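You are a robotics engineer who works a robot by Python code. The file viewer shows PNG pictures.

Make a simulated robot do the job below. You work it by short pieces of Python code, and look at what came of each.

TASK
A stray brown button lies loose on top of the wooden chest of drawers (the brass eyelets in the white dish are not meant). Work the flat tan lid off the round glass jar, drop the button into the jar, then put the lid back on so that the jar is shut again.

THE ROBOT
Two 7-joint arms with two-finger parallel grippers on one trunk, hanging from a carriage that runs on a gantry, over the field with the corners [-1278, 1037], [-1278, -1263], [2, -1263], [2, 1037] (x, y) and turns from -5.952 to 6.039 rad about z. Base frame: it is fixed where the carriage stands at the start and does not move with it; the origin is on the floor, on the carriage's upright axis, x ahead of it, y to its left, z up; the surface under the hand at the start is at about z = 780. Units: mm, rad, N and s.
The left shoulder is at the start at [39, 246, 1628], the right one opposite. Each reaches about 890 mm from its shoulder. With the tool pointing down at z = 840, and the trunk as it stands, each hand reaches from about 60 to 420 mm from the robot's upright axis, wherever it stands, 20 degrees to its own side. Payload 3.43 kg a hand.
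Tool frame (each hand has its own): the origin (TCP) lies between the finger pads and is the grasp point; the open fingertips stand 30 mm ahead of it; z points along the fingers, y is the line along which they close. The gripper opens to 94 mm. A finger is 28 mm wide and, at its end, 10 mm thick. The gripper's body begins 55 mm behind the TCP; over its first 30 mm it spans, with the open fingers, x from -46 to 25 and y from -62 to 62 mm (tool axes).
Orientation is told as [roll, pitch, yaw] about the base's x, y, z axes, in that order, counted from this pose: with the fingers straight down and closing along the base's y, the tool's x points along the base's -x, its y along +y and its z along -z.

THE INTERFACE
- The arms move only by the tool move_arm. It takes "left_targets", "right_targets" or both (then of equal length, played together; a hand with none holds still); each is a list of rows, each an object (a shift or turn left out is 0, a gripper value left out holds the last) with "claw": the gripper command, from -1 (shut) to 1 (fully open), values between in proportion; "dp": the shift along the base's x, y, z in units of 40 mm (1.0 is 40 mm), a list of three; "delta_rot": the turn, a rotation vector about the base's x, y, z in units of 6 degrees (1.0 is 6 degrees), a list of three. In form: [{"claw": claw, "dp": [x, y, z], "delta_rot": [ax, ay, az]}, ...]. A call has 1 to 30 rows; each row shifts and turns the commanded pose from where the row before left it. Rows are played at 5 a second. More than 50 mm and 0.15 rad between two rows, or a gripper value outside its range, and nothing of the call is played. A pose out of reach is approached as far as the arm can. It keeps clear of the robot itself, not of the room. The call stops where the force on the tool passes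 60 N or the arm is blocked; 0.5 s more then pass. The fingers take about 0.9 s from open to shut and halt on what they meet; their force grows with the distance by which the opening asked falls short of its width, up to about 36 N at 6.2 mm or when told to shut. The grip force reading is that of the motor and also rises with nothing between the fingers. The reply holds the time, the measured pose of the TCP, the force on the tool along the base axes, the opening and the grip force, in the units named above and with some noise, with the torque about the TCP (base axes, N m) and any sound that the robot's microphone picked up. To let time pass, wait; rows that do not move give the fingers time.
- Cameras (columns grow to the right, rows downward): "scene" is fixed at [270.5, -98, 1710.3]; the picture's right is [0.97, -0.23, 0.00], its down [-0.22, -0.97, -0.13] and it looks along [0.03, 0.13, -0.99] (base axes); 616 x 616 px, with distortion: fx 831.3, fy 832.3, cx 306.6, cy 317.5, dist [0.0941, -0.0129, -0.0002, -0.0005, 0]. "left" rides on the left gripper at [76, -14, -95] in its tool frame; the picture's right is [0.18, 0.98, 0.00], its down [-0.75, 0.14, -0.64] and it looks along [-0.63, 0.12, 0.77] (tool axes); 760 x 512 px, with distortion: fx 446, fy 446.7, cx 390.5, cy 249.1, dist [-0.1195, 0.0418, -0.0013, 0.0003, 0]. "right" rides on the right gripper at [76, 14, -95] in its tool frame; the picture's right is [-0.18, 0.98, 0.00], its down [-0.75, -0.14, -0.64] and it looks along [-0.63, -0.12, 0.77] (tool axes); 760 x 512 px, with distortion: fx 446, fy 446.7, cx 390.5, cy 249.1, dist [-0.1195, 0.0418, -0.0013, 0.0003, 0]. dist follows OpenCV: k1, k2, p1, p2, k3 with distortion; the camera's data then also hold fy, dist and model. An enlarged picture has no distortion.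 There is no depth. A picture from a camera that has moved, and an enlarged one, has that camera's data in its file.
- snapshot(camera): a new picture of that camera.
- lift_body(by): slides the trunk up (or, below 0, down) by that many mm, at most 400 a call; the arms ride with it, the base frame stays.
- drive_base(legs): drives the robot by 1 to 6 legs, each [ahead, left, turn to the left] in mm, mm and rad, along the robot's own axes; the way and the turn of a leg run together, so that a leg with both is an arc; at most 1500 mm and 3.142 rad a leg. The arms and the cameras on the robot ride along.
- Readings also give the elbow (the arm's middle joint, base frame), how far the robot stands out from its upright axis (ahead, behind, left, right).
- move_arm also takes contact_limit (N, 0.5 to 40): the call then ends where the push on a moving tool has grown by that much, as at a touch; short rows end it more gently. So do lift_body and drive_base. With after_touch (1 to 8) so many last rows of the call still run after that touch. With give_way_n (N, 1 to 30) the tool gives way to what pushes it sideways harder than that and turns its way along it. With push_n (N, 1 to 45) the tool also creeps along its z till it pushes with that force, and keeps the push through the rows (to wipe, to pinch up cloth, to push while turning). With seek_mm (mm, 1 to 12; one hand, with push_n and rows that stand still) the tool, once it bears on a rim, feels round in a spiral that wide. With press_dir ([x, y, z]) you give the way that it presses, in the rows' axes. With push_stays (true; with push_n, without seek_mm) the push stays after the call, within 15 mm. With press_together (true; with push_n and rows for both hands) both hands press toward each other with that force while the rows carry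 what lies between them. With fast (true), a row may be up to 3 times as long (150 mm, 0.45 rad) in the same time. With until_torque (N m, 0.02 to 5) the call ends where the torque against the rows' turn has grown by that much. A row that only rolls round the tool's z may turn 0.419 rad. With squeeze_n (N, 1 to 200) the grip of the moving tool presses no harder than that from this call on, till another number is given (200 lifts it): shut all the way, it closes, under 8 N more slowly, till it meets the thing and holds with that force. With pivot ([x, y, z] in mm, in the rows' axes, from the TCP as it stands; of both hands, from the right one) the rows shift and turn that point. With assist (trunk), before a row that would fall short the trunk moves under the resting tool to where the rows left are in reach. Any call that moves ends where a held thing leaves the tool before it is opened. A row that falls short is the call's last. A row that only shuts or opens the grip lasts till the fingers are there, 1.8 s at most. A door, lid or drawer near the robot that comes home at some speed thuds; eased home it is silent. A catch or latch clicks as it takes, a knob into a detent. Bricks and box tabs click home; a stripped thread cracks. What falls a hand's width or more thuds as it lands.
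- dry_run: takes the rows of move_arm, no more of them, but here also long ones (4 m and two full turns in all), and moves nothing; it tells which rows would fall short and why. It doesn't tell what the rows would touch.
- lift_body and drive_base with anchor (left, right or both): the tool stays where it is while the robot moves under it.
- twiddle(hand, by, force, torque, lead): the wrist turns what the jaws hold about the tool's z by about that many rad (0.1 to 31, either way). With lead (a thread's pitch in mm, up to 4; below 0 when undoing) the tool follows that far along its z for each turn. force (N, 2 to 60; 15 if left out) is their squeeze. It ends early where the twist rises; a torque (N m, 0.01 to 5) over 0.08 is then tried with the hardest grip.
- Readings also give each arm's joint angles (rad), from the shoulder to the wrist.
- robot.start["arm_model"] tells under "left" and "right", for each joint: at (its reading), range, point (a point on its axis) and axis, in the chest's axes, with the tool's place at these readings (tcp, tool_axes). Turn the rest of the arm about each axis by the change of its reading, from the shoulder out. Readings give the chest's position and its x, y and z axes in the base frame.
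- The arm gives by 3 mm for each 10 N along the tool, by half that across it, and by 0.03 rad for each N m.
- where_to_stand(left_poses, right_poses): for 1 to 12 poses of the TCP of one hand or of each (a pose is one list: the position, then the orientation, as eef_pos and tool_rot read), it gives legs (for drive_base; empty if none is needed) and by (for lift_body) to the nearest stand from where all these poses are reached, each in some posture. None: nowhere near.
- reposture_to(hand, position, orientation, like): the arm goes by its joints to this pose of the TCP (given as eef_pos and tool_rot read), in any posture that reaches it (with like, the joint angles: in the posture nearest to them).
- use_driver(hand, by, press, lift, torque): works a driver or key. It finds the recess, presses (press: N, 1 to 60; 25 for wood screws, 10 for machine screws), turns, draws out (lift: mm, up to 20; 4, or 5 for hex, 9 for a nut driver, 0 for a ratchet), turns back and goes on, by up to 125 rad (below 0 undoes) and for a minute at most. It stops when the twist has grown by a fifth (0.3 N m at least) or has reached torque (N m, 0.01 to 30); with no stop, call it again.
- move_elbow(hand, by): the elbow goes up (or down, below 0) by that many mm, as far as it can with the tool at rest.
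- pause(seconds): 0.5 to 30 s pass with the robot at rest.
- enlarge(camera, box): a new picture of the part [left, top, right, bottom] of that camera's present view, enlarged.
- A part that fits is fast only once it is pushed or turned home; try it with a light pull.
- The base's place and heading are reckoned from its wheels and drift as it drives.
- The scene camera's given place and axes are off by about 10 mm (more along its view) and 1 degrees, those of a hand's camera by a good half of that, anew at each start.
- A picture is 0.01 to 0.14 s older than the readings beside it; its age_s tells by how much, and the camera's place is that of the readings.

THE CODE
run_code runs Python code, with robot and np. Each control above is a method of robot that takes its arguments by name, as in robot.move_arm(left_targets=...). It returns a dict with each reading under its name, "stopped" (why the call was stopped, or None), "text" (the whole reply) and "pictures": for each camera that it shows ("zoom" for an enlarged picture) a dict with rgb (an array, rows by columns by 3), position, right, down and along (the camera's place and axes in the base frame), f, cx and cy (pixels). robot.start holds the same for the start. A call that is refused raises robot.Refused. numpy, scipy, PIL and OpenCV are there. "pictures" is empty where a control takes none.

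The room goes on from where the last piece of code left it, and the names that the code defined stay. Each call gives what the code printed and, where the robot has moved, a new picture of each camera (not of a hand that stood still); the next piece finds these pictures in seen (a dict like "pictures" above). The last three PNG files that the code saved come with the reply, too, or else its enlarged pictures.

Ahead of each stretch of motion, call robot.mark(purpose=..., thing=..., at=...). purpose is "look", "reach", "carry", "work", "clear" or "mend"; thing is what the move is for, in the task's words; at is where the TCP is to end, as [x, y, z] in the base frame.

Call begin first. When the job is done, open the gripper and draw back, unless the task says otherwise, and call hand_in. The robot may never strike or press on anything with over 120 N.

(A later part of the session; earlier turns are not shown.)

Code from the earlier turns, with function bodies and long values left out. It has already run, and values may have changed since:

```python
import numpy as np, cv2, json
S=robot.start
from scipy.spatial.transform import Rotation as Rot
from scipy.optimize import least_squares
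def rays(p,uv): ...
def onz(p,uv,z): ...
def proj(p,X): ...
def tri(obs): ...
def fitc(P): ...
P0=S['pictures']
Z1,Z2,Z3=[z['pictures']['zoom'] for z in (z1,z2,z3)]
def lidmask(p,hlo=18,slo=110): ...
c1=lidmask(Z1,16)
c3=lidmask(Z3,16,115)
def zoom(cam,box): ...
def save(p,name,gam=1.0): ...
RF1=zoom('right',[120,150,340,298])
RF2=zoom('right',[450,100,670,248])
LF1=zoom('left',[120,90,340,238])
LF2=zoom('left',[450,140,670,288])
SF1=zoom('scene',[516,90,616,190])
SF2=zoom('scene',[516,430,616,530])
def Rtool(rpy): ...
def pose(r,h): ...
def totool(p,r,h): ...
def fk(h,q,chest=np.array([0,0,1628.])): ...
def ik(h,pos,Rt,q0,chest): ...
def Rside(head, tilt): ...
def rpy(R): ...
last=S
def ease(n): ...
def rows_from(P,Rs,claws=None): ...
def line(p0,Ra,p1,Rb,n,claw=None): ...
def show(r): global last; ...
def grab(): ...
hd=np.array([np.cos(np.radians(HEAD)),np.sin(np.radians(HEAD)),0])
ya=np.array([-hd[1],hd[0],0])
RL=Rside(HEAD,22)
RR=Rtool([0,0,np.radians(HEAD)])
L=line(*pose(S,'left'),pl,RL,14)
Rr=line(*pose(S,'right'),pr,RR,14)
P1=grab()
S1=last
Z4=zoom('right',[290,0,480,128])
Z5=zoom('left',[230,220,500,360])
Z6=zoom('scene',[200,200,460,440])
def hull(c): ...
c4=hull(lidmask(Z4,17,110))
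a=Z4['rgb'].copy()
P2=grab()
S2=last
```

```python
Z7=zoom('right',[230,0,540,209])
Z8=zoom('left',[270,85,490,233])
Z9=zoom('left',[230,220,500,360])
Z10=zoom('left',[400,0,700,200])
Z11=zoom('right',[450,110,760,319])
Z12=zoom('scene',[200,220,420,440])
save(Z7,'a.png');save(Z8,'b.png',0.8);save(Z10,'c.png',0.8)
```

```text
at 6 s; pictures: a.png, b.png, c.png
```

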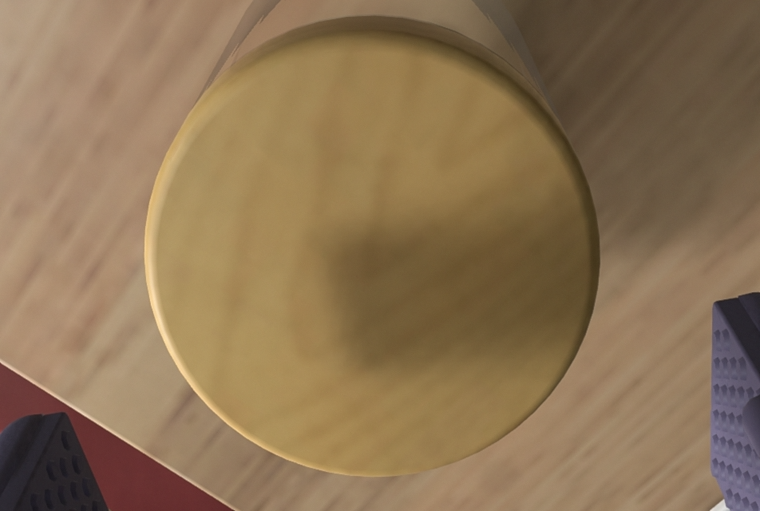

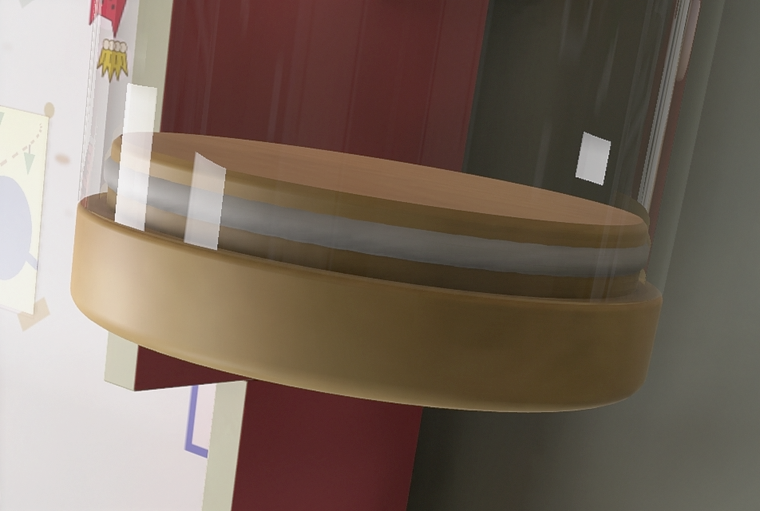

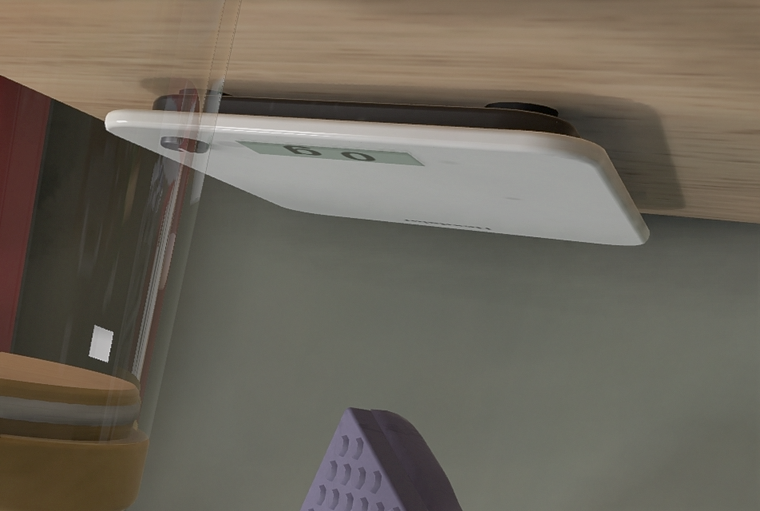

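```python
from scipy.ndimage import map_coordinates, gaussian_filter
NOM={}
for h,sy in(('left',-1),('right',1)):
    Ms=[np.array([totool(P[h],r,h)[k] for k in('right','down','along')]).T for r,P in((S,P0),(S1,P1),(S2,P2))]
    NOM[h]=(np.array([76,14.*sy,-95]),Rot.from_matrix(Ms).mean().as_matrix())
    print(h,[np.round(totool(P[h],r,h)['position'],1).tolist() for r,P in((S,P0),(S1,P1),(S2,P2))])
NOM['scene']=(P0['scene']['position'],Rot.from_matrix(np.array([P0['scene'][k] for k in('right','down','along')]).T).as_matrix())
def meanpose(r,P,h):
    p,R=pose(r,h);p2,R2,_=fk(h,r[h+'_joint angles'],np.array(r['chest position']))
    Rc=Rot.from_matrix(np.array([P[h][k] for k in('right','down','along')]).T).as_matrix()@NOM[h][1].T
    pc=P[h]['position']-Rc@NOM[h][0]
    return (p+p2+pc)/3,Rot.from_matrix([R,R2,Rc]).mean().as_matrix()
STOPS=[{h:meanpose(r,P,h) for h in('left','right')} for r,P in((S,P0),(S1,P1),(S2,P2))]
for s_ in STOPS:print({h:np.round(v[0],1).tolist() for h,v in s_.items()})
def edge_ell(p,pts,w=5,n=60):
    (cx,cy),(a,b),ang=cv2.fitEllipse(np.array(pts,np.float32));ang=np.radians(ang)
    im=gaussian_filter(cv2.cvtColor(p['rgb'],cv2.COLOR_RGB2LAB).astype(float),(1,1,0));H,W=im.shape[:2];out=[]
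    M=np.array([[np.cos(ang),-np.sin(ang)],[np.sin(ang),np.cos(ang)]])
    for t in np.linspace(0,2*np.pi,n,endpoint=False):
        q=M@[a/2*np.cos(t),b/2*np.sin(t)]+[cx,cy];nn=M@[np.cos(t)/a,np.sin(t)/b];nn/=np.linalg.norm(nn)
        if not(w+2<q[0]<W-w-2 and w+2<q[1]<H-w-2):continue
        s=np.arange(-w,w+.01,.25);Q=q+np.outer(s,nn)
        v=map_coordinates(im[...,2],[Q[:,1],Q[:,0]],order=3);g=-np.gradient(v);out.append(Q[np.argmax(g)])
    return np.array(out)
e1=edge_ell(Z1,[[101,290],[305,96],[510,300],[312,501],[160,158],[450,157],[455,440],[165,445]])
e4=edge_ell(Z4,[[135,130],[165,5],[614,130],[584,5],[375,391],[205,315],[550,312]])
e7=edge_ell(Z7,[(145,250),(152,305),(180,372),(230,430),(300,467),(375,477),(450,462),(520,417),(575,342),(599,250),(590,180),(160,175)]);e7=e7[e7[:,1]>150]
e3=c3[(c3[:,0]>200)][::25].astype(float)
outs=[]
for p,e in((Z1,e1),(Z4,e4),(Z7,e7)):
    a=p['rgb'].copy()
    for q in e:cv2.circle(a,tuple(np.round(q).astype(int).tolist()),1,(255,0,0),-1)
    outs.append(a[:511])
save(np.hstack(outs),'a.png')
def ortho(p,z=780):
    xs=np.arange(260,820,1.);ys=np.arange(-270,400,1.);X,Y=np.meshgrid(xs,ys)
    W=np.c_[X.ravel(),Y.ravel(),np.full(X.size,z)];uv=proj(p,W)
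    d=W-p['position'];ok=(d@p['along'])>0.6*np.linalg.norm(d,axis=1);uv[~ok]=-10
    uv=uv.reshape(X.shape+(2,)).astype(np.float32)
    return cv2.remap(p['rgb'],uv[...,0],uv[...,1],cv2.INTER_LINEAR)
OV=[('scene',0,P0['scene']),('scene',2,P2['scene']),('right',0,P0['right']),('right',1,P1['right']),('right',2,P2['right']),('left',0,P0['left'])]
OI=[ortho(p) for _,_,p in OV]
save(np.vstack([np.hstack(OI[:3]),np.hstack(OI[3:])]),'b.png')
save(np.hstack([Z9['rgb'],Z11['rgb'][:Z9['rgb'].shape[0]]]),'c.png',0.8)
```

```text
left [[77.9, -13.2, -93.5], [77.7, -13.4, -95.3], [77.3, -14.8, -95.5]]
right [[76.8, 17.5, -96.2], [76.4, 14.3, -95.0], [77.4, 14.5, -94.1]]
{'left': [516.9, 107.3, 1106.8], 'right': [435.7, -230.9, 1126.6]}
{'left': [318.7, -43.3, 1029.9], 'right': [404.8, -113.7, 1127.6]}
{'left': [318.3, -43.4, 889.6], 'right': [405.2, -114.6, 987.0]}
at 6 s; pictures: b.png, c.png
```

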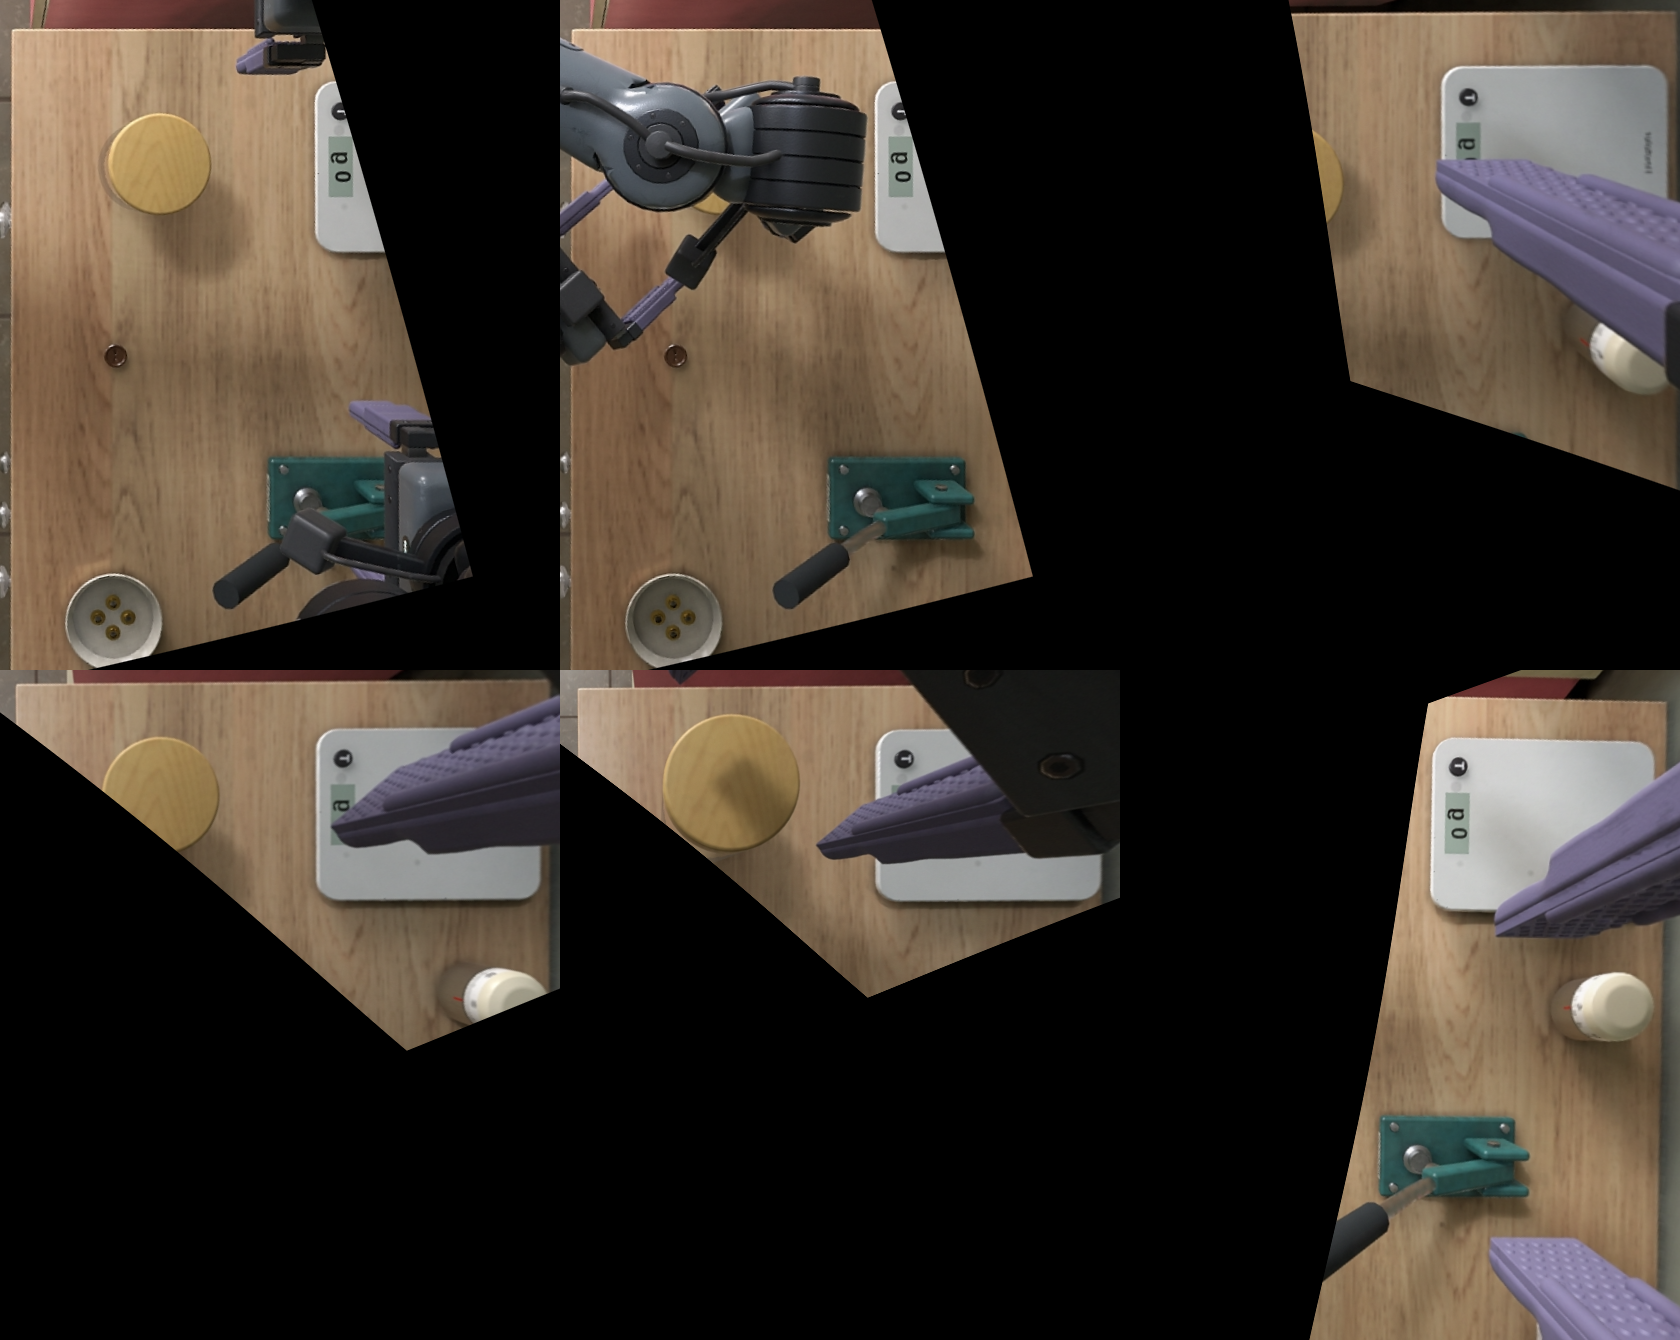

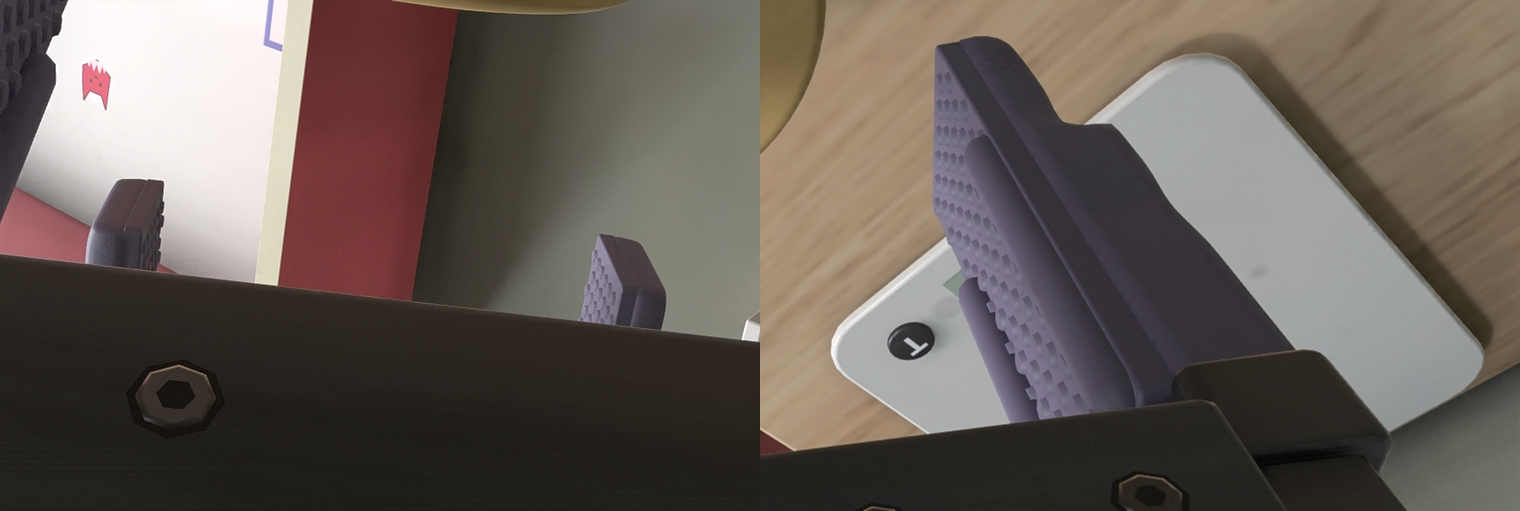

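```python
def woodmask(o):
    h=cv2.cvtColor(cv2.GaussianBlur(o,(3,3),0),cv2.COLOR_RGB2HSV)
    m=((h[...,0]>=7)&(h[...,0]<=19)&(h[...,1]>55)&(h[...,1]<135)&(h[...,2]>70)).astype(np.uint8)
    cv2.circle(m,(165,140),85,0,-1);return cv2.erode(m,np.ones((7,7)))
def hp(o):
    g=np.log(o.astype(np.float32).mean(2)+5);return cv2.GaussianBlur(g,(0,0),1.0)-cv2.GaussianBlur(g,(0,0),4)
WM=[woodmask(o) for o in OI];HP=[hp(o) for o in OI];MATCH=[]
for i in range(6):
  for j in range(max(i+1,2),6):
    mm=[]
    for y in range(50,620,30):
      for x in range(45,515,30):
        w=20
        if WM[i][y-w:y+w+1,x-w:x+w+1].mean()<.98:continue
        T=HP[i][y-w:y+w+1,x-w:x+w+1];x0=max(x-w-18,0);y0=max(y-w-28,0)
        C=cv2.matchTemplate(HP[j][y0:y+w+29,x0:x+w+19],T,cv2.TM_CCOEFF_NORMED)
        v,u=np.unravel_index(C.argmax(),C.shape)
        if C.max()<.8 or u in(0,C.shape[1]-1) or v in(0,C.shape[0]-1):continue
        du=.5*(C[v,u-1]-C[v,u+1])/(C[v,u-1]-2*C[v,u]+C[v,u+1]);dv=.5*(C[v-1,u]-C[v+1,u])/(C[v-1,u]-2*C[v,u]+C[v+1,u])
        mm.append((x,y,x0+u+du+w,y0+v+dv+w))
    if not mm:continue
    mm=np.array(mm);print(i,j,len(mm),np.round(np.median(mm[:,2:]-mm[:,:2],0),1))
    for m in mm[::max(1,len(mm)//10)]:
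        MATCH.append((OV[i],proj(OV[i][2],[m[0]+260,m[1]-270,780])[0],OV[j],proj(OV[j][2],[m[2]+260,m[3]-270,780])[0]))
def nrm(p,uv):
    q=dict(p);q.update(right=np.array([1.,0,0]),down=np.array([0,1.,0]),along=np.array([0,0,1.]));return rays(q,uv)
MN=[(a[0],a[1],nrm(a[2],u)[0],b[0],b[1],nrm(b[2],v)[0]) for a,u,b,v in MATCH]
# finger corner obs: cam, stop, hand, sx, sy, ray, sigma(mm)
FO=[]
for h,A,B,pa,pb in(('right',RF1,RF2,[[462,71],[549,272]],[[254,89],[250,330]]),('left',LF1,LF2,[[486,88],[493,333]],[[319,71],[224,281]])):
    for sx,u,v in zip((1,-1),pa,pb):
        FO+= [(h,0,h,sx,-1,nrm(A,u)[0],.15,94),(h,0,h,sx,1,nrm(B,v)[0],.15,94)]
FO+=[('scene',0,'left',1,-1,nrm(SF1,[193,404])[0],.4,94),('scene',0,'right',1,1,nrm(SF2,[106,349])[0],.4,94)]
FO+=[('left',1,'right',-1,-1,nrm(Z5,[163.5,181])[0],.25,94),('left',1,'right',-1,1,nrm(Z5,[597,236])[0],.25,94),('left',1,'right',1,1,nrm(Z5,[622,287])[0],.4,94)]
FO+=[('left',2,'right',-1,-1,nrm(Z9,[163.5,180])[0],.25,94),('left',2,'right',-1,1,nrm(Z9,[598,234])[0],.25,94),('left',2,'right',1,1,nrm(Z9,[623,285])[0],.4,94)]
SC={'right':nrm(P0['right'],[(147.5,371),(239.5,362.5),(500.5,333.5),(616.5,317)]),'left':nrm(P0['left'],[(165,326),(290,341),(572.5,369.5),(670,377)])}
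PTS={'T':[('right',0,nrm(RF2,[64,208])[0]),('left',0,nrm(P0['left'],[80,46])[0]),('scene',0,nrm(P0['scene'],[612,417.5])[0]),('right',1,nrm(P1['right'],[488,170])[0]),('right',2,nrm(Z11,[151,341])[0]),('left',2,nrm(Z10,[185,145])[0])],
 'dA':[('right',0,nrm(RF2,[138,164])[0]),('left',0,nrm(P0['left'],[105,37])[0]),('left',2,nrm(Z10,[234,141])[0]),('scene',0,nrm(P0['scene'],[594,397.5])[0])],
 'dB':[('right',0,nrm(RF2,[141,227])[0]),('left',0,nrm(P0['left'],[112,65])[0]),('left',2,nrm(Z10,[259,155])[0]),('right',2,nrm(Z11,[183,285])[0])],
 'corner':[('scene',0,nrm(P0['scene'],[338,560.5])[0]),('right',1,nrm(P1['right'],[194,35])[0]),('right',2,nrm(P2['right'],[128,84])[0])]}
SIL=[('scene',0,nrm(Z1,e1[::3]),.4),('right',0,nrm(Z3,e3),.4),('right',1,nrm(Z4,e4[::2]),.3),('right',2,nrm(Z7,e7[::2]),.25),
     ('left',2,nrm(Z8,[[76,215],[71,280],[662,305],[648,375],[110,333],[200,369],[300,392],[420,407],[520,411],[600,407]]),.2)]
GL=[('left',2,nrm(Z8,[[91,20],[80,190],[654,280]])),('left',2,nrm(Z10,[[241,2],[205,165]])),('right',2,nrm(Z7,[[253,2],[208,82],[510,2],[545,90]]))]
CAMS=['left','right','scene']
def unpack(x):
    U={};U['m']={c:x[6*i:6*i+6] for i,c in enumerate(CAMS)}
    U['fg']=x[18:21];U['sc']=x[21:25];U['lid']=x[25:30];U['zt']=x[30];k=31
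    U['pts']={}
    for n in PTS:U['pts'][n]=x[k:k+3];k+=3
    U['dp']=x[k:].reshape(-1,2,6);U['tool']={};U['cam']={};U['mt']={}
    for c in CAMS:U['mt'][c]=(NOM[c][0]+NOM[c][1]@U['m'][c][:3],NOM[c][1]@Rot.from_rotvec(U['m'][c][3:]/1000).as_matrix())
    for s,st in enumerate(STOPS):
        U['cam']['scene',s]=U['mt']['scene']
        for i,h in enumerate(CAMS[:2]):
            p=st[h][0]+U['dp'][s,i,:3];R=cv2.Rodrigues(U['dp'][s,i,3:]/1000)[0]@st[h][1];U['tool'][h,s]=(p,R)
            U['cam'][h,s]=(p+R@U['mt'][h][0],R@U['mt'][h][1])
    return U
def rerr(cam,X,n):
    c=cam[1].T@(X-cam[0]);return c[:2]-n[:2]*c[2]
def sild(o,V,cx,cy,zt,R,th=13.,rr=2.2):
    V=V/np.linalg.norm(V,axis=1)[:,None];t0=V@(np.array([cx,cy,zt])-o)
    T=t0[:,None]+np.linspace(-55,55,221);X=o+T[...,None]*V[:,None]
    a=np.hypot(X[...,0]-cx,X[...,1]-cy)-(R-rr);b=np.abs(X[...,2]-(zt-th/2))-(th/2-rr)
    d=np.hypot(np.maximum(a,0),np.maximum(b,0))+np.minimum(np.maximum(a,b),0)-rr
    return d.min(1)
EXTRA=[]
def resid(x,detail=False):
    U=unpack(x);G={}
    G['prior']=np.concatenate([U['m'][c]/(np.array([4,4,7,8,8,8])*(1.8 if c=='scene' else 1)) for c in CAMS]+[(U['fg']-[13.5,47.3,30])/[.5,1.,.7],[(U['zt']-780)/6]])
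    G['pose']=(U['dp']/[.6,.6,.6,1.3,1.3,1.3]).ravel()
    r=[]
    for c,s,h,sx,sy,n,sg,w in FO:
        p,R=U['tool'][h,s];r+=list(rerr(U['cam'][c,s],p+R@((U['fg']-[0,47-w/2,0])*[sx,sy,1]),n)/sg)
    G['fing']=np.array(r);r=[]
    for h in SC:
        for y,n in zip((-U['sc'][2],-U['sc'][3],U['sc'][3],U['sc'][2]),SC[h]):r+=list(rerr(U['mt'][h],np.array([U['sc'][0],y,U['sc'][1]]),n)/.15)
    G['screw']=np.array(r);r=[]
    for k,ob in PTS.items():
        for c,s,n in ob:r+=list(rerr(U['cam'][c,s],U['pts'][k],n)/.8)
    r.append((U['pts']['corner'][2]-U['zt'])/1.)
    G['pts']=np.array(r);r=[]
    for c,s,n,c2,s2,n2 in MN:
        o,R=U['cam'][c,s];v=R@n;X=o+v*(U['zt']-o[2])/v[2];r+=list(rerr(U['cam'][c2,s2],X,n2)/.7)
    G['wood']=np.array(r);r=[]
    for c,s,N,sg in SIL:
        o,R=U['cam'][c,s];r+=list(sild(o,N@R.T,*U['lid'][:4])/sg)
    G['lid']=np.array(r);r=[]
    for c,s,N in GL:
        o,R=U['cam'][c,s];V=(N@R.T)[:,:2];V/=np.linalg.norm(V,axis=1)[:,None];d=U['lid'][:2]-o[:2]
        r+=list((np.abs(V[:,0]*d[1]-V[:,1]*d[0])-U['lid'][4])/.4)
    G['glass']=np.array(r)
    return G if detail else np.concatenate(list(G.values()))
x0=np.r_[np.zeros(18),13.5,47.3,30,25,-63,45,22,405,-120,895,43,42,780,597,-175,800,590,-150,800,610,-150,800,275,-250,780,np.zeros(36)]
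np.set_printoptions(suppress=True,precision=2,linewidth=160)
def solve(x0):
    s=least_squares(resid,x0,loss='soft_l1',f_scale=1.5,max_nfev=60);U=unpack(s.x)
    sd=np.sqrt(np.diag(np.linalg.inv(s.jac.T@s.jac)))
    print({k:round(float(np.sqrt(np.mean(v**2))),2) for k,v in resid(s.x,True).items()})
    print(U['m'],sd[:18]);print('fg',U['fg'],sd[18:21],'sc',U['sc']);print('lid',U['lid'],sd[25:30],'zt',U['zt'],sd[30]);print(U['dp'])
    return s.x,U
xs,U=solve(x0)
```

```text
0 2 30 [  4.7 -20.5]
0 3 7 [ -0.6 -19.2]
0 4 6 [ -3.7 -18.3]
0 5 13 [-7.7 -7.2]
1 2 26 [  4.3 -21.5]
1 3 3 [-1.9 25. ]
1 4 5 [ -4.7 -21.1]
1 5 18 [-8.  -8.2]
2 3 11 [-5.2 -1.5]
2 4 10 [-7.7  1.9]
2 5 19 [-11.9  14.4]
3 4 8 [-2.9  3.3]
3 5 5 [-5.4 16.2]
4 5 2 [-0.7 15.2]
{'prior': 31.61, 'pose': 82.77, 'fing': 0.4, 'screw': 0.34, 'pts': 0.56, 'wood': 1.66, 'lid': 0.45, 'glass': 0.34}
{'left': array([ -0.82, -70.82, 193.03,  -2.39,  -7.18,   8.58]), 'right': array([  0.16, -71.12, 192.3 ,  -6.15,  17.09,  -3.01]), 'scene': array([121.36,  74.54, 643.01, -13.88,  -3.63,   0.74])} [0.14 1.2  2.81 6.86 7.48 6.58 0.13 1.2  2.89 7.03 7.51 5.91 1.89 1.46 9.05 9.56 8.82 7.75]
fg [  1.35   4.66 111.29] [0.18 0.59 1.46] sc [  2.44 102.21   3.79   2.08]
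lid [ 405.57 -115.44  976.5     4.65    4.43] [0.46 0.45 1.42 0.55 0.56] zt 963.9362708895418 2.6874684099058705
[[[ -99.62 -199.07   -0.03   -0.52    0.55   -0.27]
  [ -27.67  103.63  -18.18    0.81    0.72    0.67]]

 [[   0.54    0.47   -0.01    0.07   -0.07    0.33]
  [   0.23   -0.56  -20.12   -0.38   -0.28   -0.22]]

 [[   1.19    0.23  125.71   -0.22   -0.46    0.37]
  [   0.36   -0.08  105.81   -0.32   -0.4    -0.19]]]
at 6 s; pictures: none, as the robot has not moved
```

```python
w=np.linalg.norm(resid(xs,True)['wood'].reshape(-1,2),axis=1);print(np.sort(w)[-25:])
keep=[]
for (a,u,b,v) in MATCH:
    d=(onz(b[2],v,780)-onz(a[2],u,780))[0,:2]
    off={('scene',0):(0,0),('scene',2):(0,0),('right',0):(4.5,-21),('right',1):(-1,-21),('right',2):(-3.5,-19),('left',0):(-7.7,-7.3)}
    keep.append(np.linalg.norm(d-(np.array(off[b[:2]])-off[a[:2]]))<7)
MN=[m for m,k in zip(MN,keep) if k];print(len(MN),len(keep))
def rob(x):
    G=resid(x,True)
    return np.concatenate([v if k in('prior','pose') else np.sign(v)*np.sqrt(2*2.25*(np.sqrt(1+v**2/2.25)-1)) for k,v in G.items()])
def solve(x0):
    s=least_squares(rob,x0,max_nfev=40);U=unpack(s.x)
    sd=np.sqrt(np.diag(np.linalg.inv(s.jac.T@s.jac)))
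    print({k:round(float(np.sqrt(np.mean(v**2))),2) for k,v in resid(s.x,True).items()})
    print(U['m'],sd[:18]);print('fg',U['fg'],sd[18:21],'sc',U['sc']);print('lid',U['lid'],sd[25:30],'zt',U['zt'],sd[30]);print(U['dp'])
    return s.x,U
xs,U=solve(x0)
G=resid(xs,True);print(G['fing'],G['lid'],G['glass'],G['pts'],G['screw'],sep='\n')
```

```text
[2.04 2.51 2.6  2.63 2.68 2.84 2.85 3.05 3.06 3.06 3.77 3.84 4.17 4.6  4.76 4.95 5.94 6.46 6.68 6.8  7.02 7.22 8.04 8.08 8.68]
105 130
{'prior': 0.9, 'pose': 0.4, 'fing': 1.32, 'screw': 0.39, 'pts': 4.08, 'wood': 0.6, 'lid': 1.13, 'glass': 1.68}
{'left': array([ -2.24,   3.9 ,  -6.73, -11.4 , -10.28,   9.94]), 'right': array([ -0.43,   5.2 , -12.87,   9.9 ,   4.64,  -3.1 ]), 'scene': array([  2.46,  -4.07,  -7.5 , -17.76,  -0.87,   2.08])} [0.23 0.43 0.63 1.84 1.38 0.99 0.19 0.44 0.65 1.72 1.1  1.17 1.43 1.12 1.69 1.33 1.86 1.35]
fg [13.8  47.93 30.36] [0.08 0.14 0.5 ] sc [ 23.94 -63.22  39.84  21.83]
lid [ 401.18 -117.53  898.75   44.81   44.52] [0.38 0.33 0.51 0.11 0.19] zt 778.6151417638447 0.8507999614093456
[[[-0.13 -0.15 -0.02 -0.14  0.77 -0.19]
  [-0.24  0.11 -0.21  0.49  0.37 -0.26]]

 [[ 0.21  0.69 -0.33 -0.36  0.53  0.26]
  [ 0.29 -0.25 -0.13  0.03 -0.45 -0.06]]

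 [[ 0.21 -0.27  0.29 -0.37 -0.24  0.34]
  [-0.37 -0.15  0.4  -0.03 -0.83  0.32]]]
[-0.1  -0.72 -0.74  1.05  0.44  1.17 -0.59 -6.3   0.06  0.41  0.12  0.11 -0.64 -0.9  -0.43  1.67 -0.36 -0.04  0.01  0.82 -0.46  0.54  0.93 -1.47  0.25  0.81
 -0.02  0.52  0.76 -0.46  0.21  1.33]
[-0.13 -0.08 -0.16  0.23  0.16  0.2  -1.7  -0.15  0.38  0.15  0.02 -2.55 -1.99 -0.69  0.34  0.3   0.29  0.13 -0.12 -0.03  0.17 -0.28 -0.22  0.04 -0.2  -0.36
 -0.09 -0.3  -0.15 -0.13  0.26  0.23 -0.02  0.06  0.09  0.3   0.44 -0.18 -0.16 -0.25  0.79  0.54  0.01 -0.04 -1.29 -0.36 -0.95  0.11  0.52  0.43  0.33  0.26
  0.25  0.06  0.13  0.14 -0.07 -1.29 -1.08  0.1   0.18  0.29  0.6   0.42  0.35  0.19  0.    0.21  0.03 -0.22 -0.73 -0.76  0.47  0.2   0.14 -3.39  3.51 -1.14
  6.58  1.46 -0.15  2.38  2.47  0.73 -0.99 -0.5 ]
[ 0.96 -0.29 -3.64  0.72 -0.13 -0.87 -0.65  3.08  0.34]
[ 0.14 -0.23  0.19  0.58 -0.21  0.13  0.02  0.   -0.1  -0.01 -0.4   0.05  0.05 -0.68 -0.27 -0.17  0.25 -0.01  0.82 -0.13  0.22 -0.41 -1.49 -2.22  1.18 -1.22
 19.15 14.2   0.37 -0.41 -0.56  0.2  -0.02 -0.09 -0.2 ]
[-0.03 -0.04  0.27 -0.01  0.67 -0.14 -0.3   1.01 -0.25 -0.4   0.52  0.22  0.19 -0.32  0.11 -0.18]
at 6 s; pictures: none, as the robot has not moved
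```

```python
PTS['dB']=PTS['dB'][:3]
FO[3]=FO[3][:6]+(0.8,94)
_res=resid
def resid(x,detail=False):
    G=_res(x,True);G['prior'][20]*=FGW
    return G if detail else np.concatenate(list(G.values()))
FGW=0.07
xs2,U2=solve(xs)
FGW=1
def cal(p,c,s=None,U_=None,tp=None):
    U_=U_ or U;q=dict(p)
    if c=='scene':o,R=U_['mt'][c]
    elif tp is not None:o,R=tp[0]+tp[1]@U_['mt'][c][0],tp[1]@U_['mt'][c][1]
    else:o,R=U_['cam'][c,s]
    q.update(position=o,right=R[:,0],down=R[:,1],along=R[:,2]);return q
def circ(c,z,r,n=120):
    t=np.linspace(0,2*np.pi,n,endpoint=False);return np.c_[c[0]+r*np.cos(t),c[1]+r*np.sin(t),np.full(n,z)]
def over(p,Xs,gam=.8):
    a=(255*(p['rgb']/255.)**gam).astype(np.uint8).copy()
    for X,col in zip(Xs,[(255,0,0),(0,255,0),(0,128,255),(255,255,0),(255,0,255),(0,255,255)]):
        for q in proj(p,X):
            if abs(q).max()<3000:cv2.circle(a,tuple(np.round(q).astype(int).tolist()),1,col,-1)
    return a
l=U['lid']
Xs=[circ(l,l[2]-2.2,l[3]),circ(l,l[2]-13,l[3]),circ(l,l[2]-23,l[3]-4.5),circ(l,779,l[4])]
save(over(cal(Z8,'left',2),Xs),'a.png');save(over(cal(Z7,'right',2),Xs),'b.png');save(over(cal(Z1,'scene'),Xs),'c.png')
print(fitc(onz(cal(Z1,'scene'),[[60,300],[78,218],[120,165],[180,133],[80,385],[120,435],[190,473]],779)))
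print('button',onz(cal(Z2,'scene'),[[309,316],[248,316],[370,316]],782))
```

```text
{'prior': 0.87, 'pose': 0.39, 'fing': 0.73, 'screw': 0.33, 'pts': 0.53, 'wood': 0.6, 'lid': 1.1, 'glass': 1.72}
{'left': array([ -2.24,   3.68,  -6.34, -11.27, -10.31,  10.1 ]), 'right': array([ -0.35,   5.02, -12.48,   9.92,   4.25,  -2.23]), 'scene': array([  2.41,  -4.04,  -7.01, -17.67,  -0.61,   2.75])} [0.24 0.55 0.78 1.83 1.41 1.   0.19 0.56 0.8  1.72 1.11 1.16 1.43 1.13 1.88 1.35 1.86 1.35]
fg [13.73 47.9  30.79] [0.08 0.14 0.72] sc [ 23.83 -62.78  39.85  21.83]
lid [ 401.27 -117.53  898.47   44.79   44.49] [0.38 0.33 0.61 0.11 0.2 ] zt 778.2449676787318 0.8929193718141537
[[[-0.   -0.26  0.05 -0.25  0.43 -0.31]
  [-0.33  0.09 -0.18  0.24  0.33 -0.1 ]]

 [[ 0.18  0.74 -0.41 -0.37  0.57  0.26]
  [ 0.29 -0.27 -0.09  0.1  -0.34  0.06]]

 [[ 0.18 -0.17  0.18 -0.37 -0.34  0.38]
  [-0.33 -0.16  0.45  0.15 -0.47  0.4 ]]]
(np.float64(401.58945617293506), np.float64(-117.5993022922828), np.float64(44.874955272581055), np.float64(0.15108800697557911))
button [[374.46  71.56 782.  ]
 [363.44  74.14 782.  ]
 [385.48  68.98 782.  ]]
at 6 s; pictures: a.png, b.png, c.png
```

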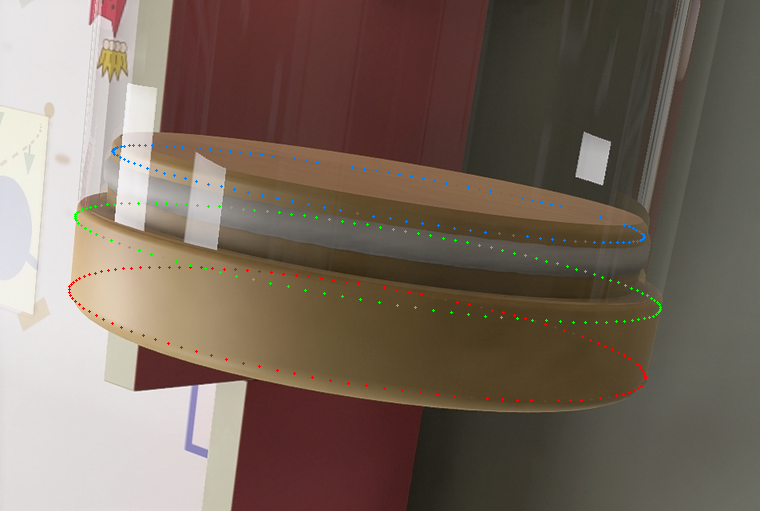

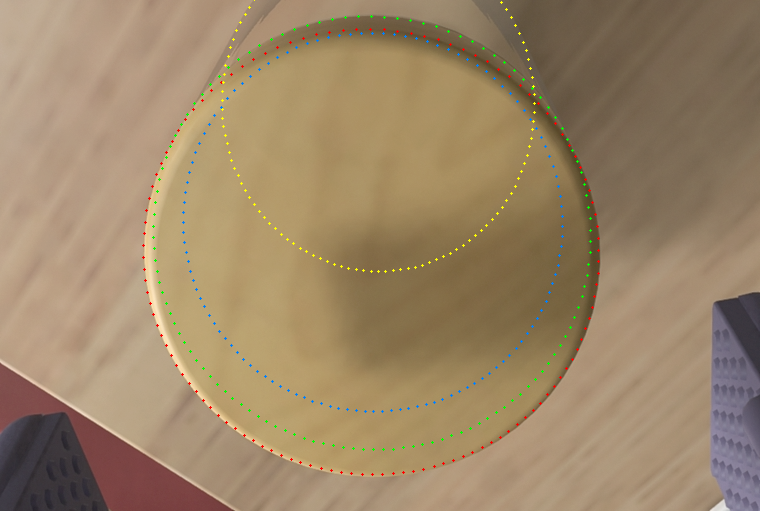

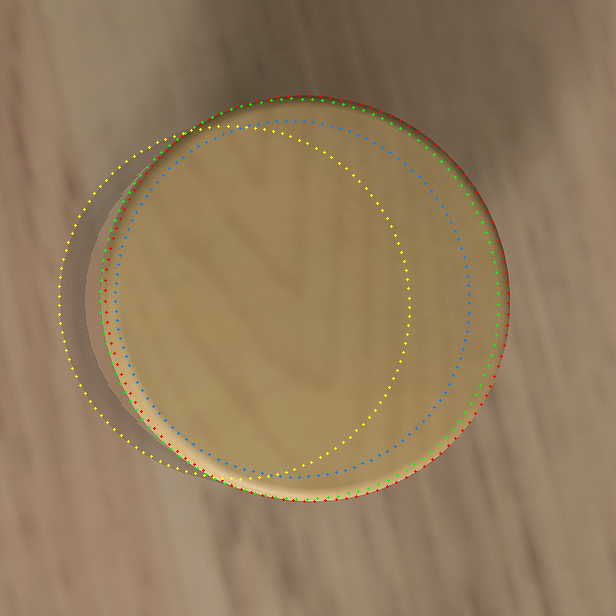

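```python
JC=np.array([401.3,-117.5,0]);ez=np.array([0,0,1.])
gl=JC+842*ez-20*RL[:,2];gr=JC+916*ez
pl=gl-26*RL[:,2];pr=gr+19*ez
print(gl,gr)
L=line(*U['tool']['left',2],pl,RL,6);Rr=line(*U['tool']['right',2],pr,RR,6)
robot.mark(purpose='reach',thing='round glass jar (left hand) and flat tan lid (right hand)',at=gl.tolist())
show(robot.move_arm(left_targets=L,right_targets=Rr))
P3=grab();S3=last
Z13=zoom('right',[210,20,590,276]);Z14=zoom('left',[200,110,600,380])
save(Z13,'a.png',.8);save(Z14,'b.png',.8)
```

```text
[ 387.09 -105.58  849.49] [ 401.3 -117.5  916. ]
time: 7.1
left_eef_pos: [370.1, -89.2, 858.0]
left_tool_rot: [0.004, -1.189, -0.699]
left_contact_force: [0.5, -0.9, -0.3]
left_wrist_torque: [0.02, 0.01, -0.03]
left_grip_width: 94.0
left_finger_force: 0.1
left_joint angles: [-0.084, 0.016, -0.787, 1.079, 0.101, 0.183, 0.005]
left_elbow: [36.3, 231.0, 1146.6]
right_eef_pos: [402.4, -116.9, 934.0]
right_tool_rot: [0.0, -0.002, -0.694]
right_contact_force: [-0.5, -0.9, -0.4]
right_wrist_torque: [-0.01, 0.04, -0.02]
right_grip_width: 94.0
right_finger_force: 0.1
right_joint angles: [-0.005, 0.012, -0.433, 1.599, 0.398, -1.59, 0.728]
right_elbow: [69.8, -236.4, 1147.9]
left joints allow a turn about the tool's z of: [4.363, -1.222]
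right joints allow a turn about the tool's z of: [3.142, -5.236]
trunk travel left (down, up): [-641.0, 140.0]
robot x, y, heading: [-3.7, -2.3, 0.003]
stands out: [453.0, 94.0, 317.0, 312.0]
chest position: [-1.2, 0.4, 1487.9]
chest axes: [[1.0, 0.0, 0.0], [0.0, 1.0, -0.0001], [0.0, 0.0001, 1.0]]
at 7 s; pictures: scene, right, left, a.png, b.png
```

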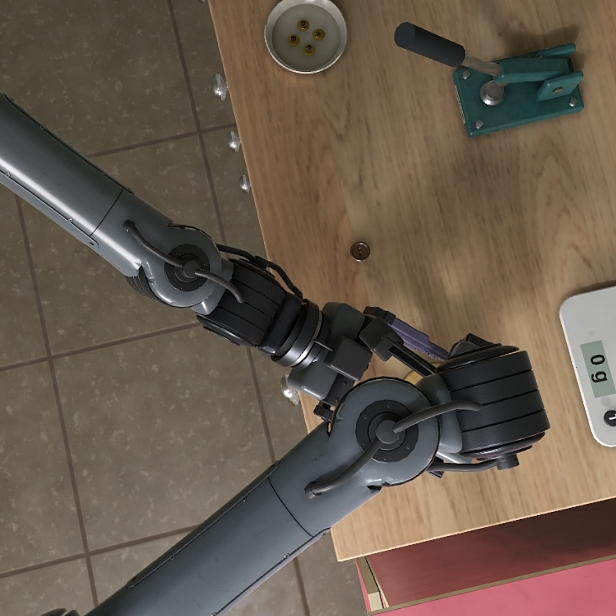

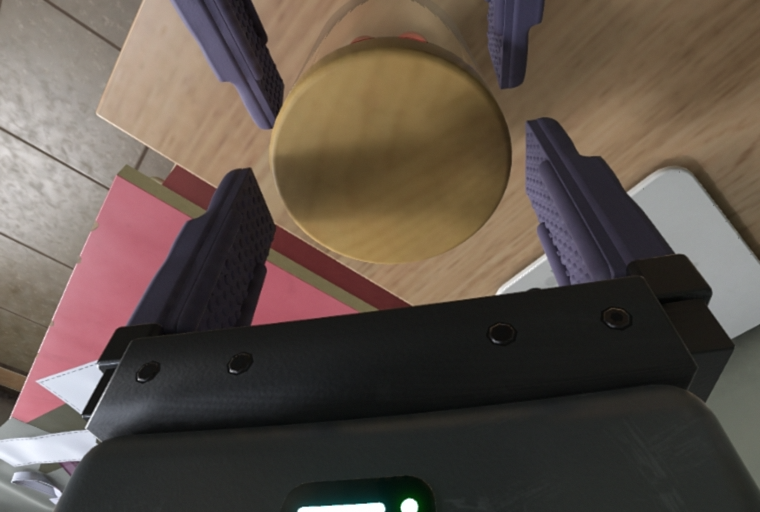

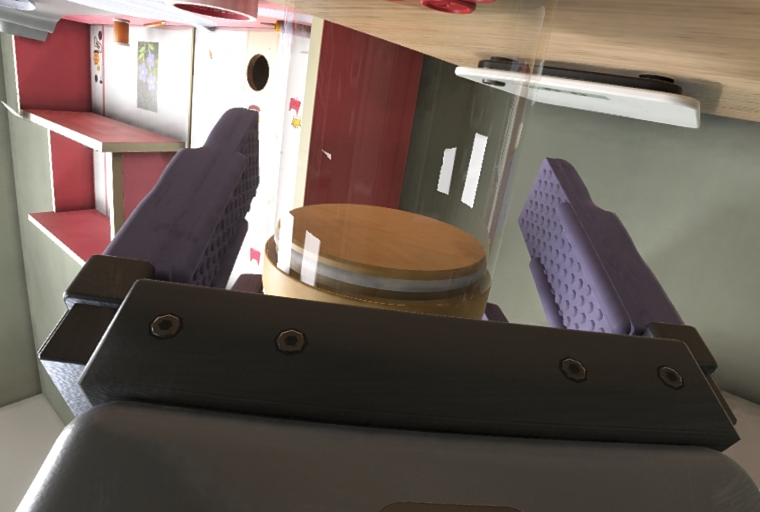

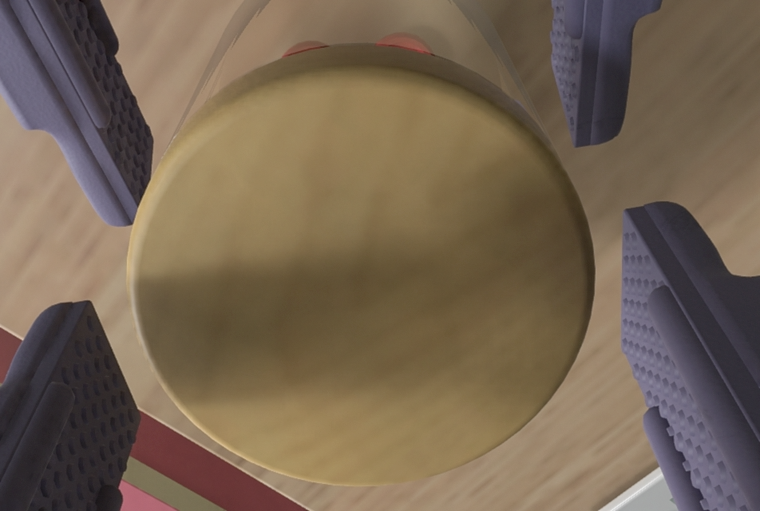

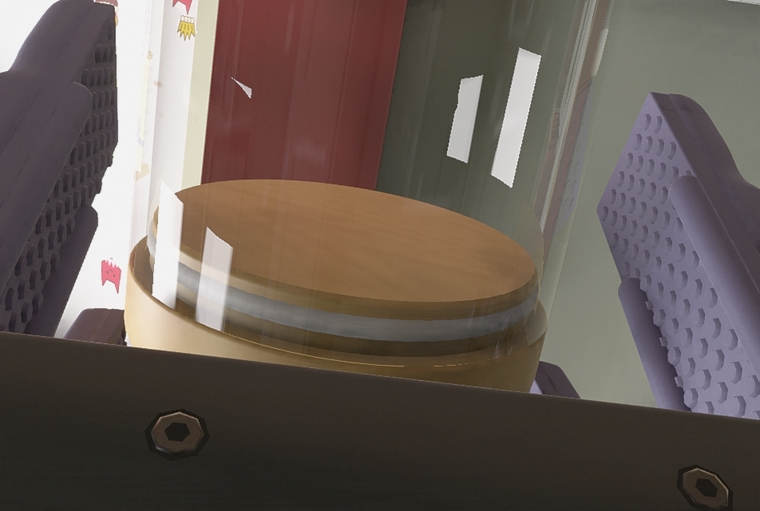

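```python
STOPS.append({h:meanpose(S3,P3,h) for h in('left','right')})
e13=edge_ell(Z13,[(128,260),(137,330),(175,400),(250,460),(360,486),(460,464),(540,407),(583,335),(595,270),(583,200),(148,185)]);e13=e13[e13[:,1]>190]
SIL.append(('right',3,nrm(Z13,e13[::2]),.2))
SIL.append(('left',3,nrm(Z14,[[129,262],[125,315],[546,330],[536,372]]),.2))
FO+=[('right',3,'left',-1,1,nrm(Z13,[575,147])[0],.25,94),('right',3,'left',-1,-1,nrm(Z13,[133,224])[0],.3,94)]
sild.__defaults__=(15.,2.2)
xs,U=solve(np.r_[xs,np.zeros(12)])
l=U['lid']
for h in('left','right'):
    p,R=U['tool'][h,3];d=p-np.r_[l[:2],0];print(h,p,np.round(rpy(R)*1000),'along',d@hd,'side',d@ya,'tipside',(d+25*R[:,2])@ya,STOPS[3][h][0])
Xs=[circ(l,l[2]-2.2,l[3]),circ(l,l[2]-15,l[3]),circ(l,l[2]-25,l[3]-4.5),circ(l,830,l[4])]
save(over(cal(Z14,'left',3),Xs),'a.png');save(over(cal(Z13,'right',3),Xs),'b.png')
```

```text
{'prior': 0.9, 'pose': 0.56, 'fing': 1.63, 'screw': 0.35, 'pts': 0.52, 'wood': 0.6, 'lid': 1.38, 'glass': 1.78}
{'left': array([ -2.24,   4.05,  -6.82, -11.63, -10.21,  10.2 ]), 'right': array([ -0.4 ,   5.42, -12.91,   9.85,   4.47,  -1.52]), 'scene': array([  2.1 ,  -4.05,  -7.71, -17.01,   0.06,   3.07])} [0.23 0.4  0.55 1.74 1.38 0.99 0.18 0.4  0.57 1.63 1.08 1.11 1.39 1.12 1.61 1.32 1.76 1.32]
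fg [13.72 47.93 30.15] [0.07 0.12 0.42] sc [ 23.91 -63.45  39.79  21.8 ]
lid [ 401.7  -117.19  898.95   44.77   44.56] [0.31 0.28 0.43 0.1  0.19] zt 778.7014445649082 0.784961167093575
[[[ 0.27 -0.01  0.14  0.09 -0.01 -0.32]
  [-0.14  0.27 -0.24  0.14  0.1  -0.13]]

 [[ 0.4   0.84 -0.38 -0.41  0.62  0.4 ]
  [ 0.5  -0.03 -0.21  0.37 -0.52  0.11]]

 [[ 0.46  0.09  0.18 -0.15 -0.22  0.48]
  [ 0.    0.17  0.31  0.33 -0.49  0.49]]

 [[-1.08 -0.53  0.61 -0.12  0.04  0.07]
  [-0.43 -0.83 -0.41  0.4  -0.21 -0.3 ]]]
left [369.04 -89.26 858.8 ] [    2. -1189.  -700.] along -42.96709029507023 side 0.4066620205159272 tipside 0.4232125677880515 [370.12 -88.73 858.19]
right [ 401.08 -116.2   934.01] [   1.   -2. -694.] along -1.1030767175911853 side 0.3607739422185149 tipside 0.3772531500138738 [ 401.51 -115.37  934.42]
at 7 s; pictures: a.png, b.png
```

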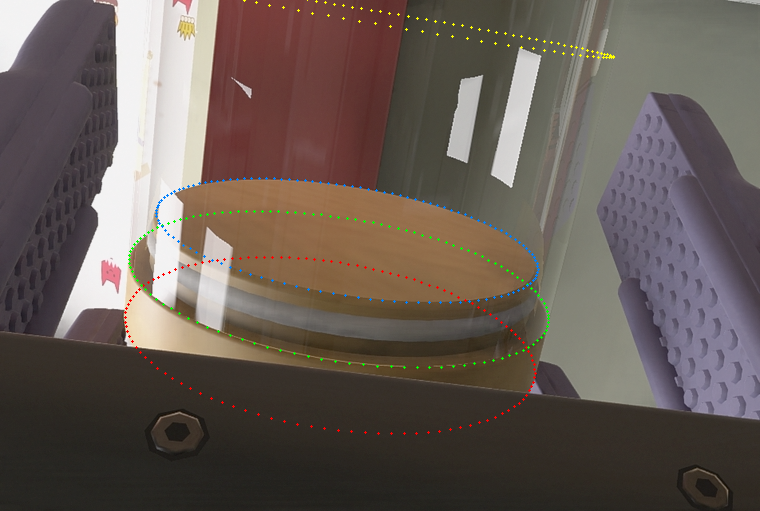

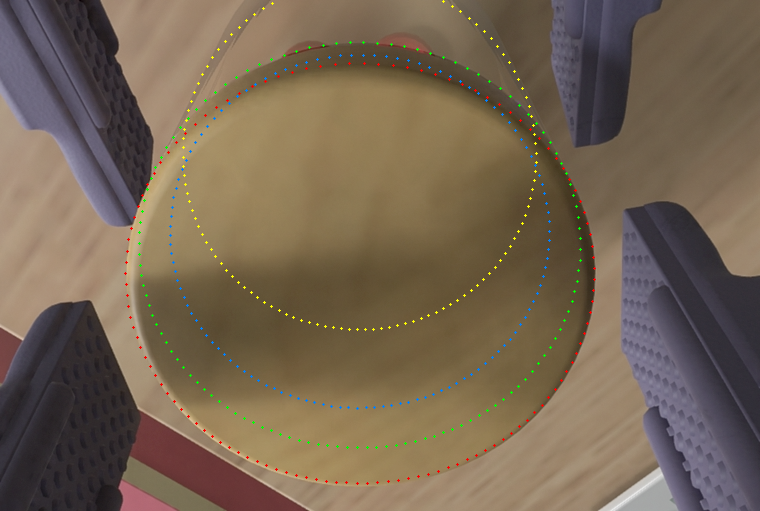

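```python
JC=np.r_[U['lid'][:2],0]
gl=JC+842*ez-20*RL[:,2];gr=JC+916*ez
pL,RLm=U['tool']['left',3];pR,RRm=U['tool']['right',3]
L=line(pL,RLm,gl,RLm,4);Rr=line(pR,RRm,gr,RRm,4)
def brief(r):
    global last;last=r
    print('t',r['time'],'stopped',r['stopped'])
    for h in('left','right'):print(h,r[h+'_eef_pos'],r[h+'_tool_rot'],'F',r[h+'_contact_force'],'T',r[h+'_wrist_torque'],'w',r[h+'_grip_width'],r[h+'_finger_force'])
    skip=('time','left_','right_','trunk travel','robot x','stands out','chest ','left joints','right joints')
    print('\n'.join(t for t in r['text'].split('\n') if not t.startswith(skip) or 'mean' in t))
brief(robot.move_arm(left_targets=L,right_targets=Rr,contact_limit=6))
P4=grab();S4=last
for h in('left','right'):
    p,R=meanpose(S4,P4,h);d=p-JC;print(h,p,d@hd,d@ya)
```

```text
t 8.6 stopped None
left [388.0, -105.9, 849.8] [0.004, -1.189, -0.699] F [0.1, -0.4, -0.4] T [-0.03, 0.02, 0.0] w 94.0 0.1
right [403.7, -117.5, 917.3] [-0.001, -0.002, -0.692] F [0.3, -0.1, 0.0] T [0.01, -0.03, -0.01] w 94.0 0.1

left [ 387.86 -105.9   849.93] -17.85325265092269 -0.2443340399208511
right [ 402.87 -117.13  916.69] 0.8632032521160001 0.790444861201514
at 9 s; pictures: scene, right, left
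```

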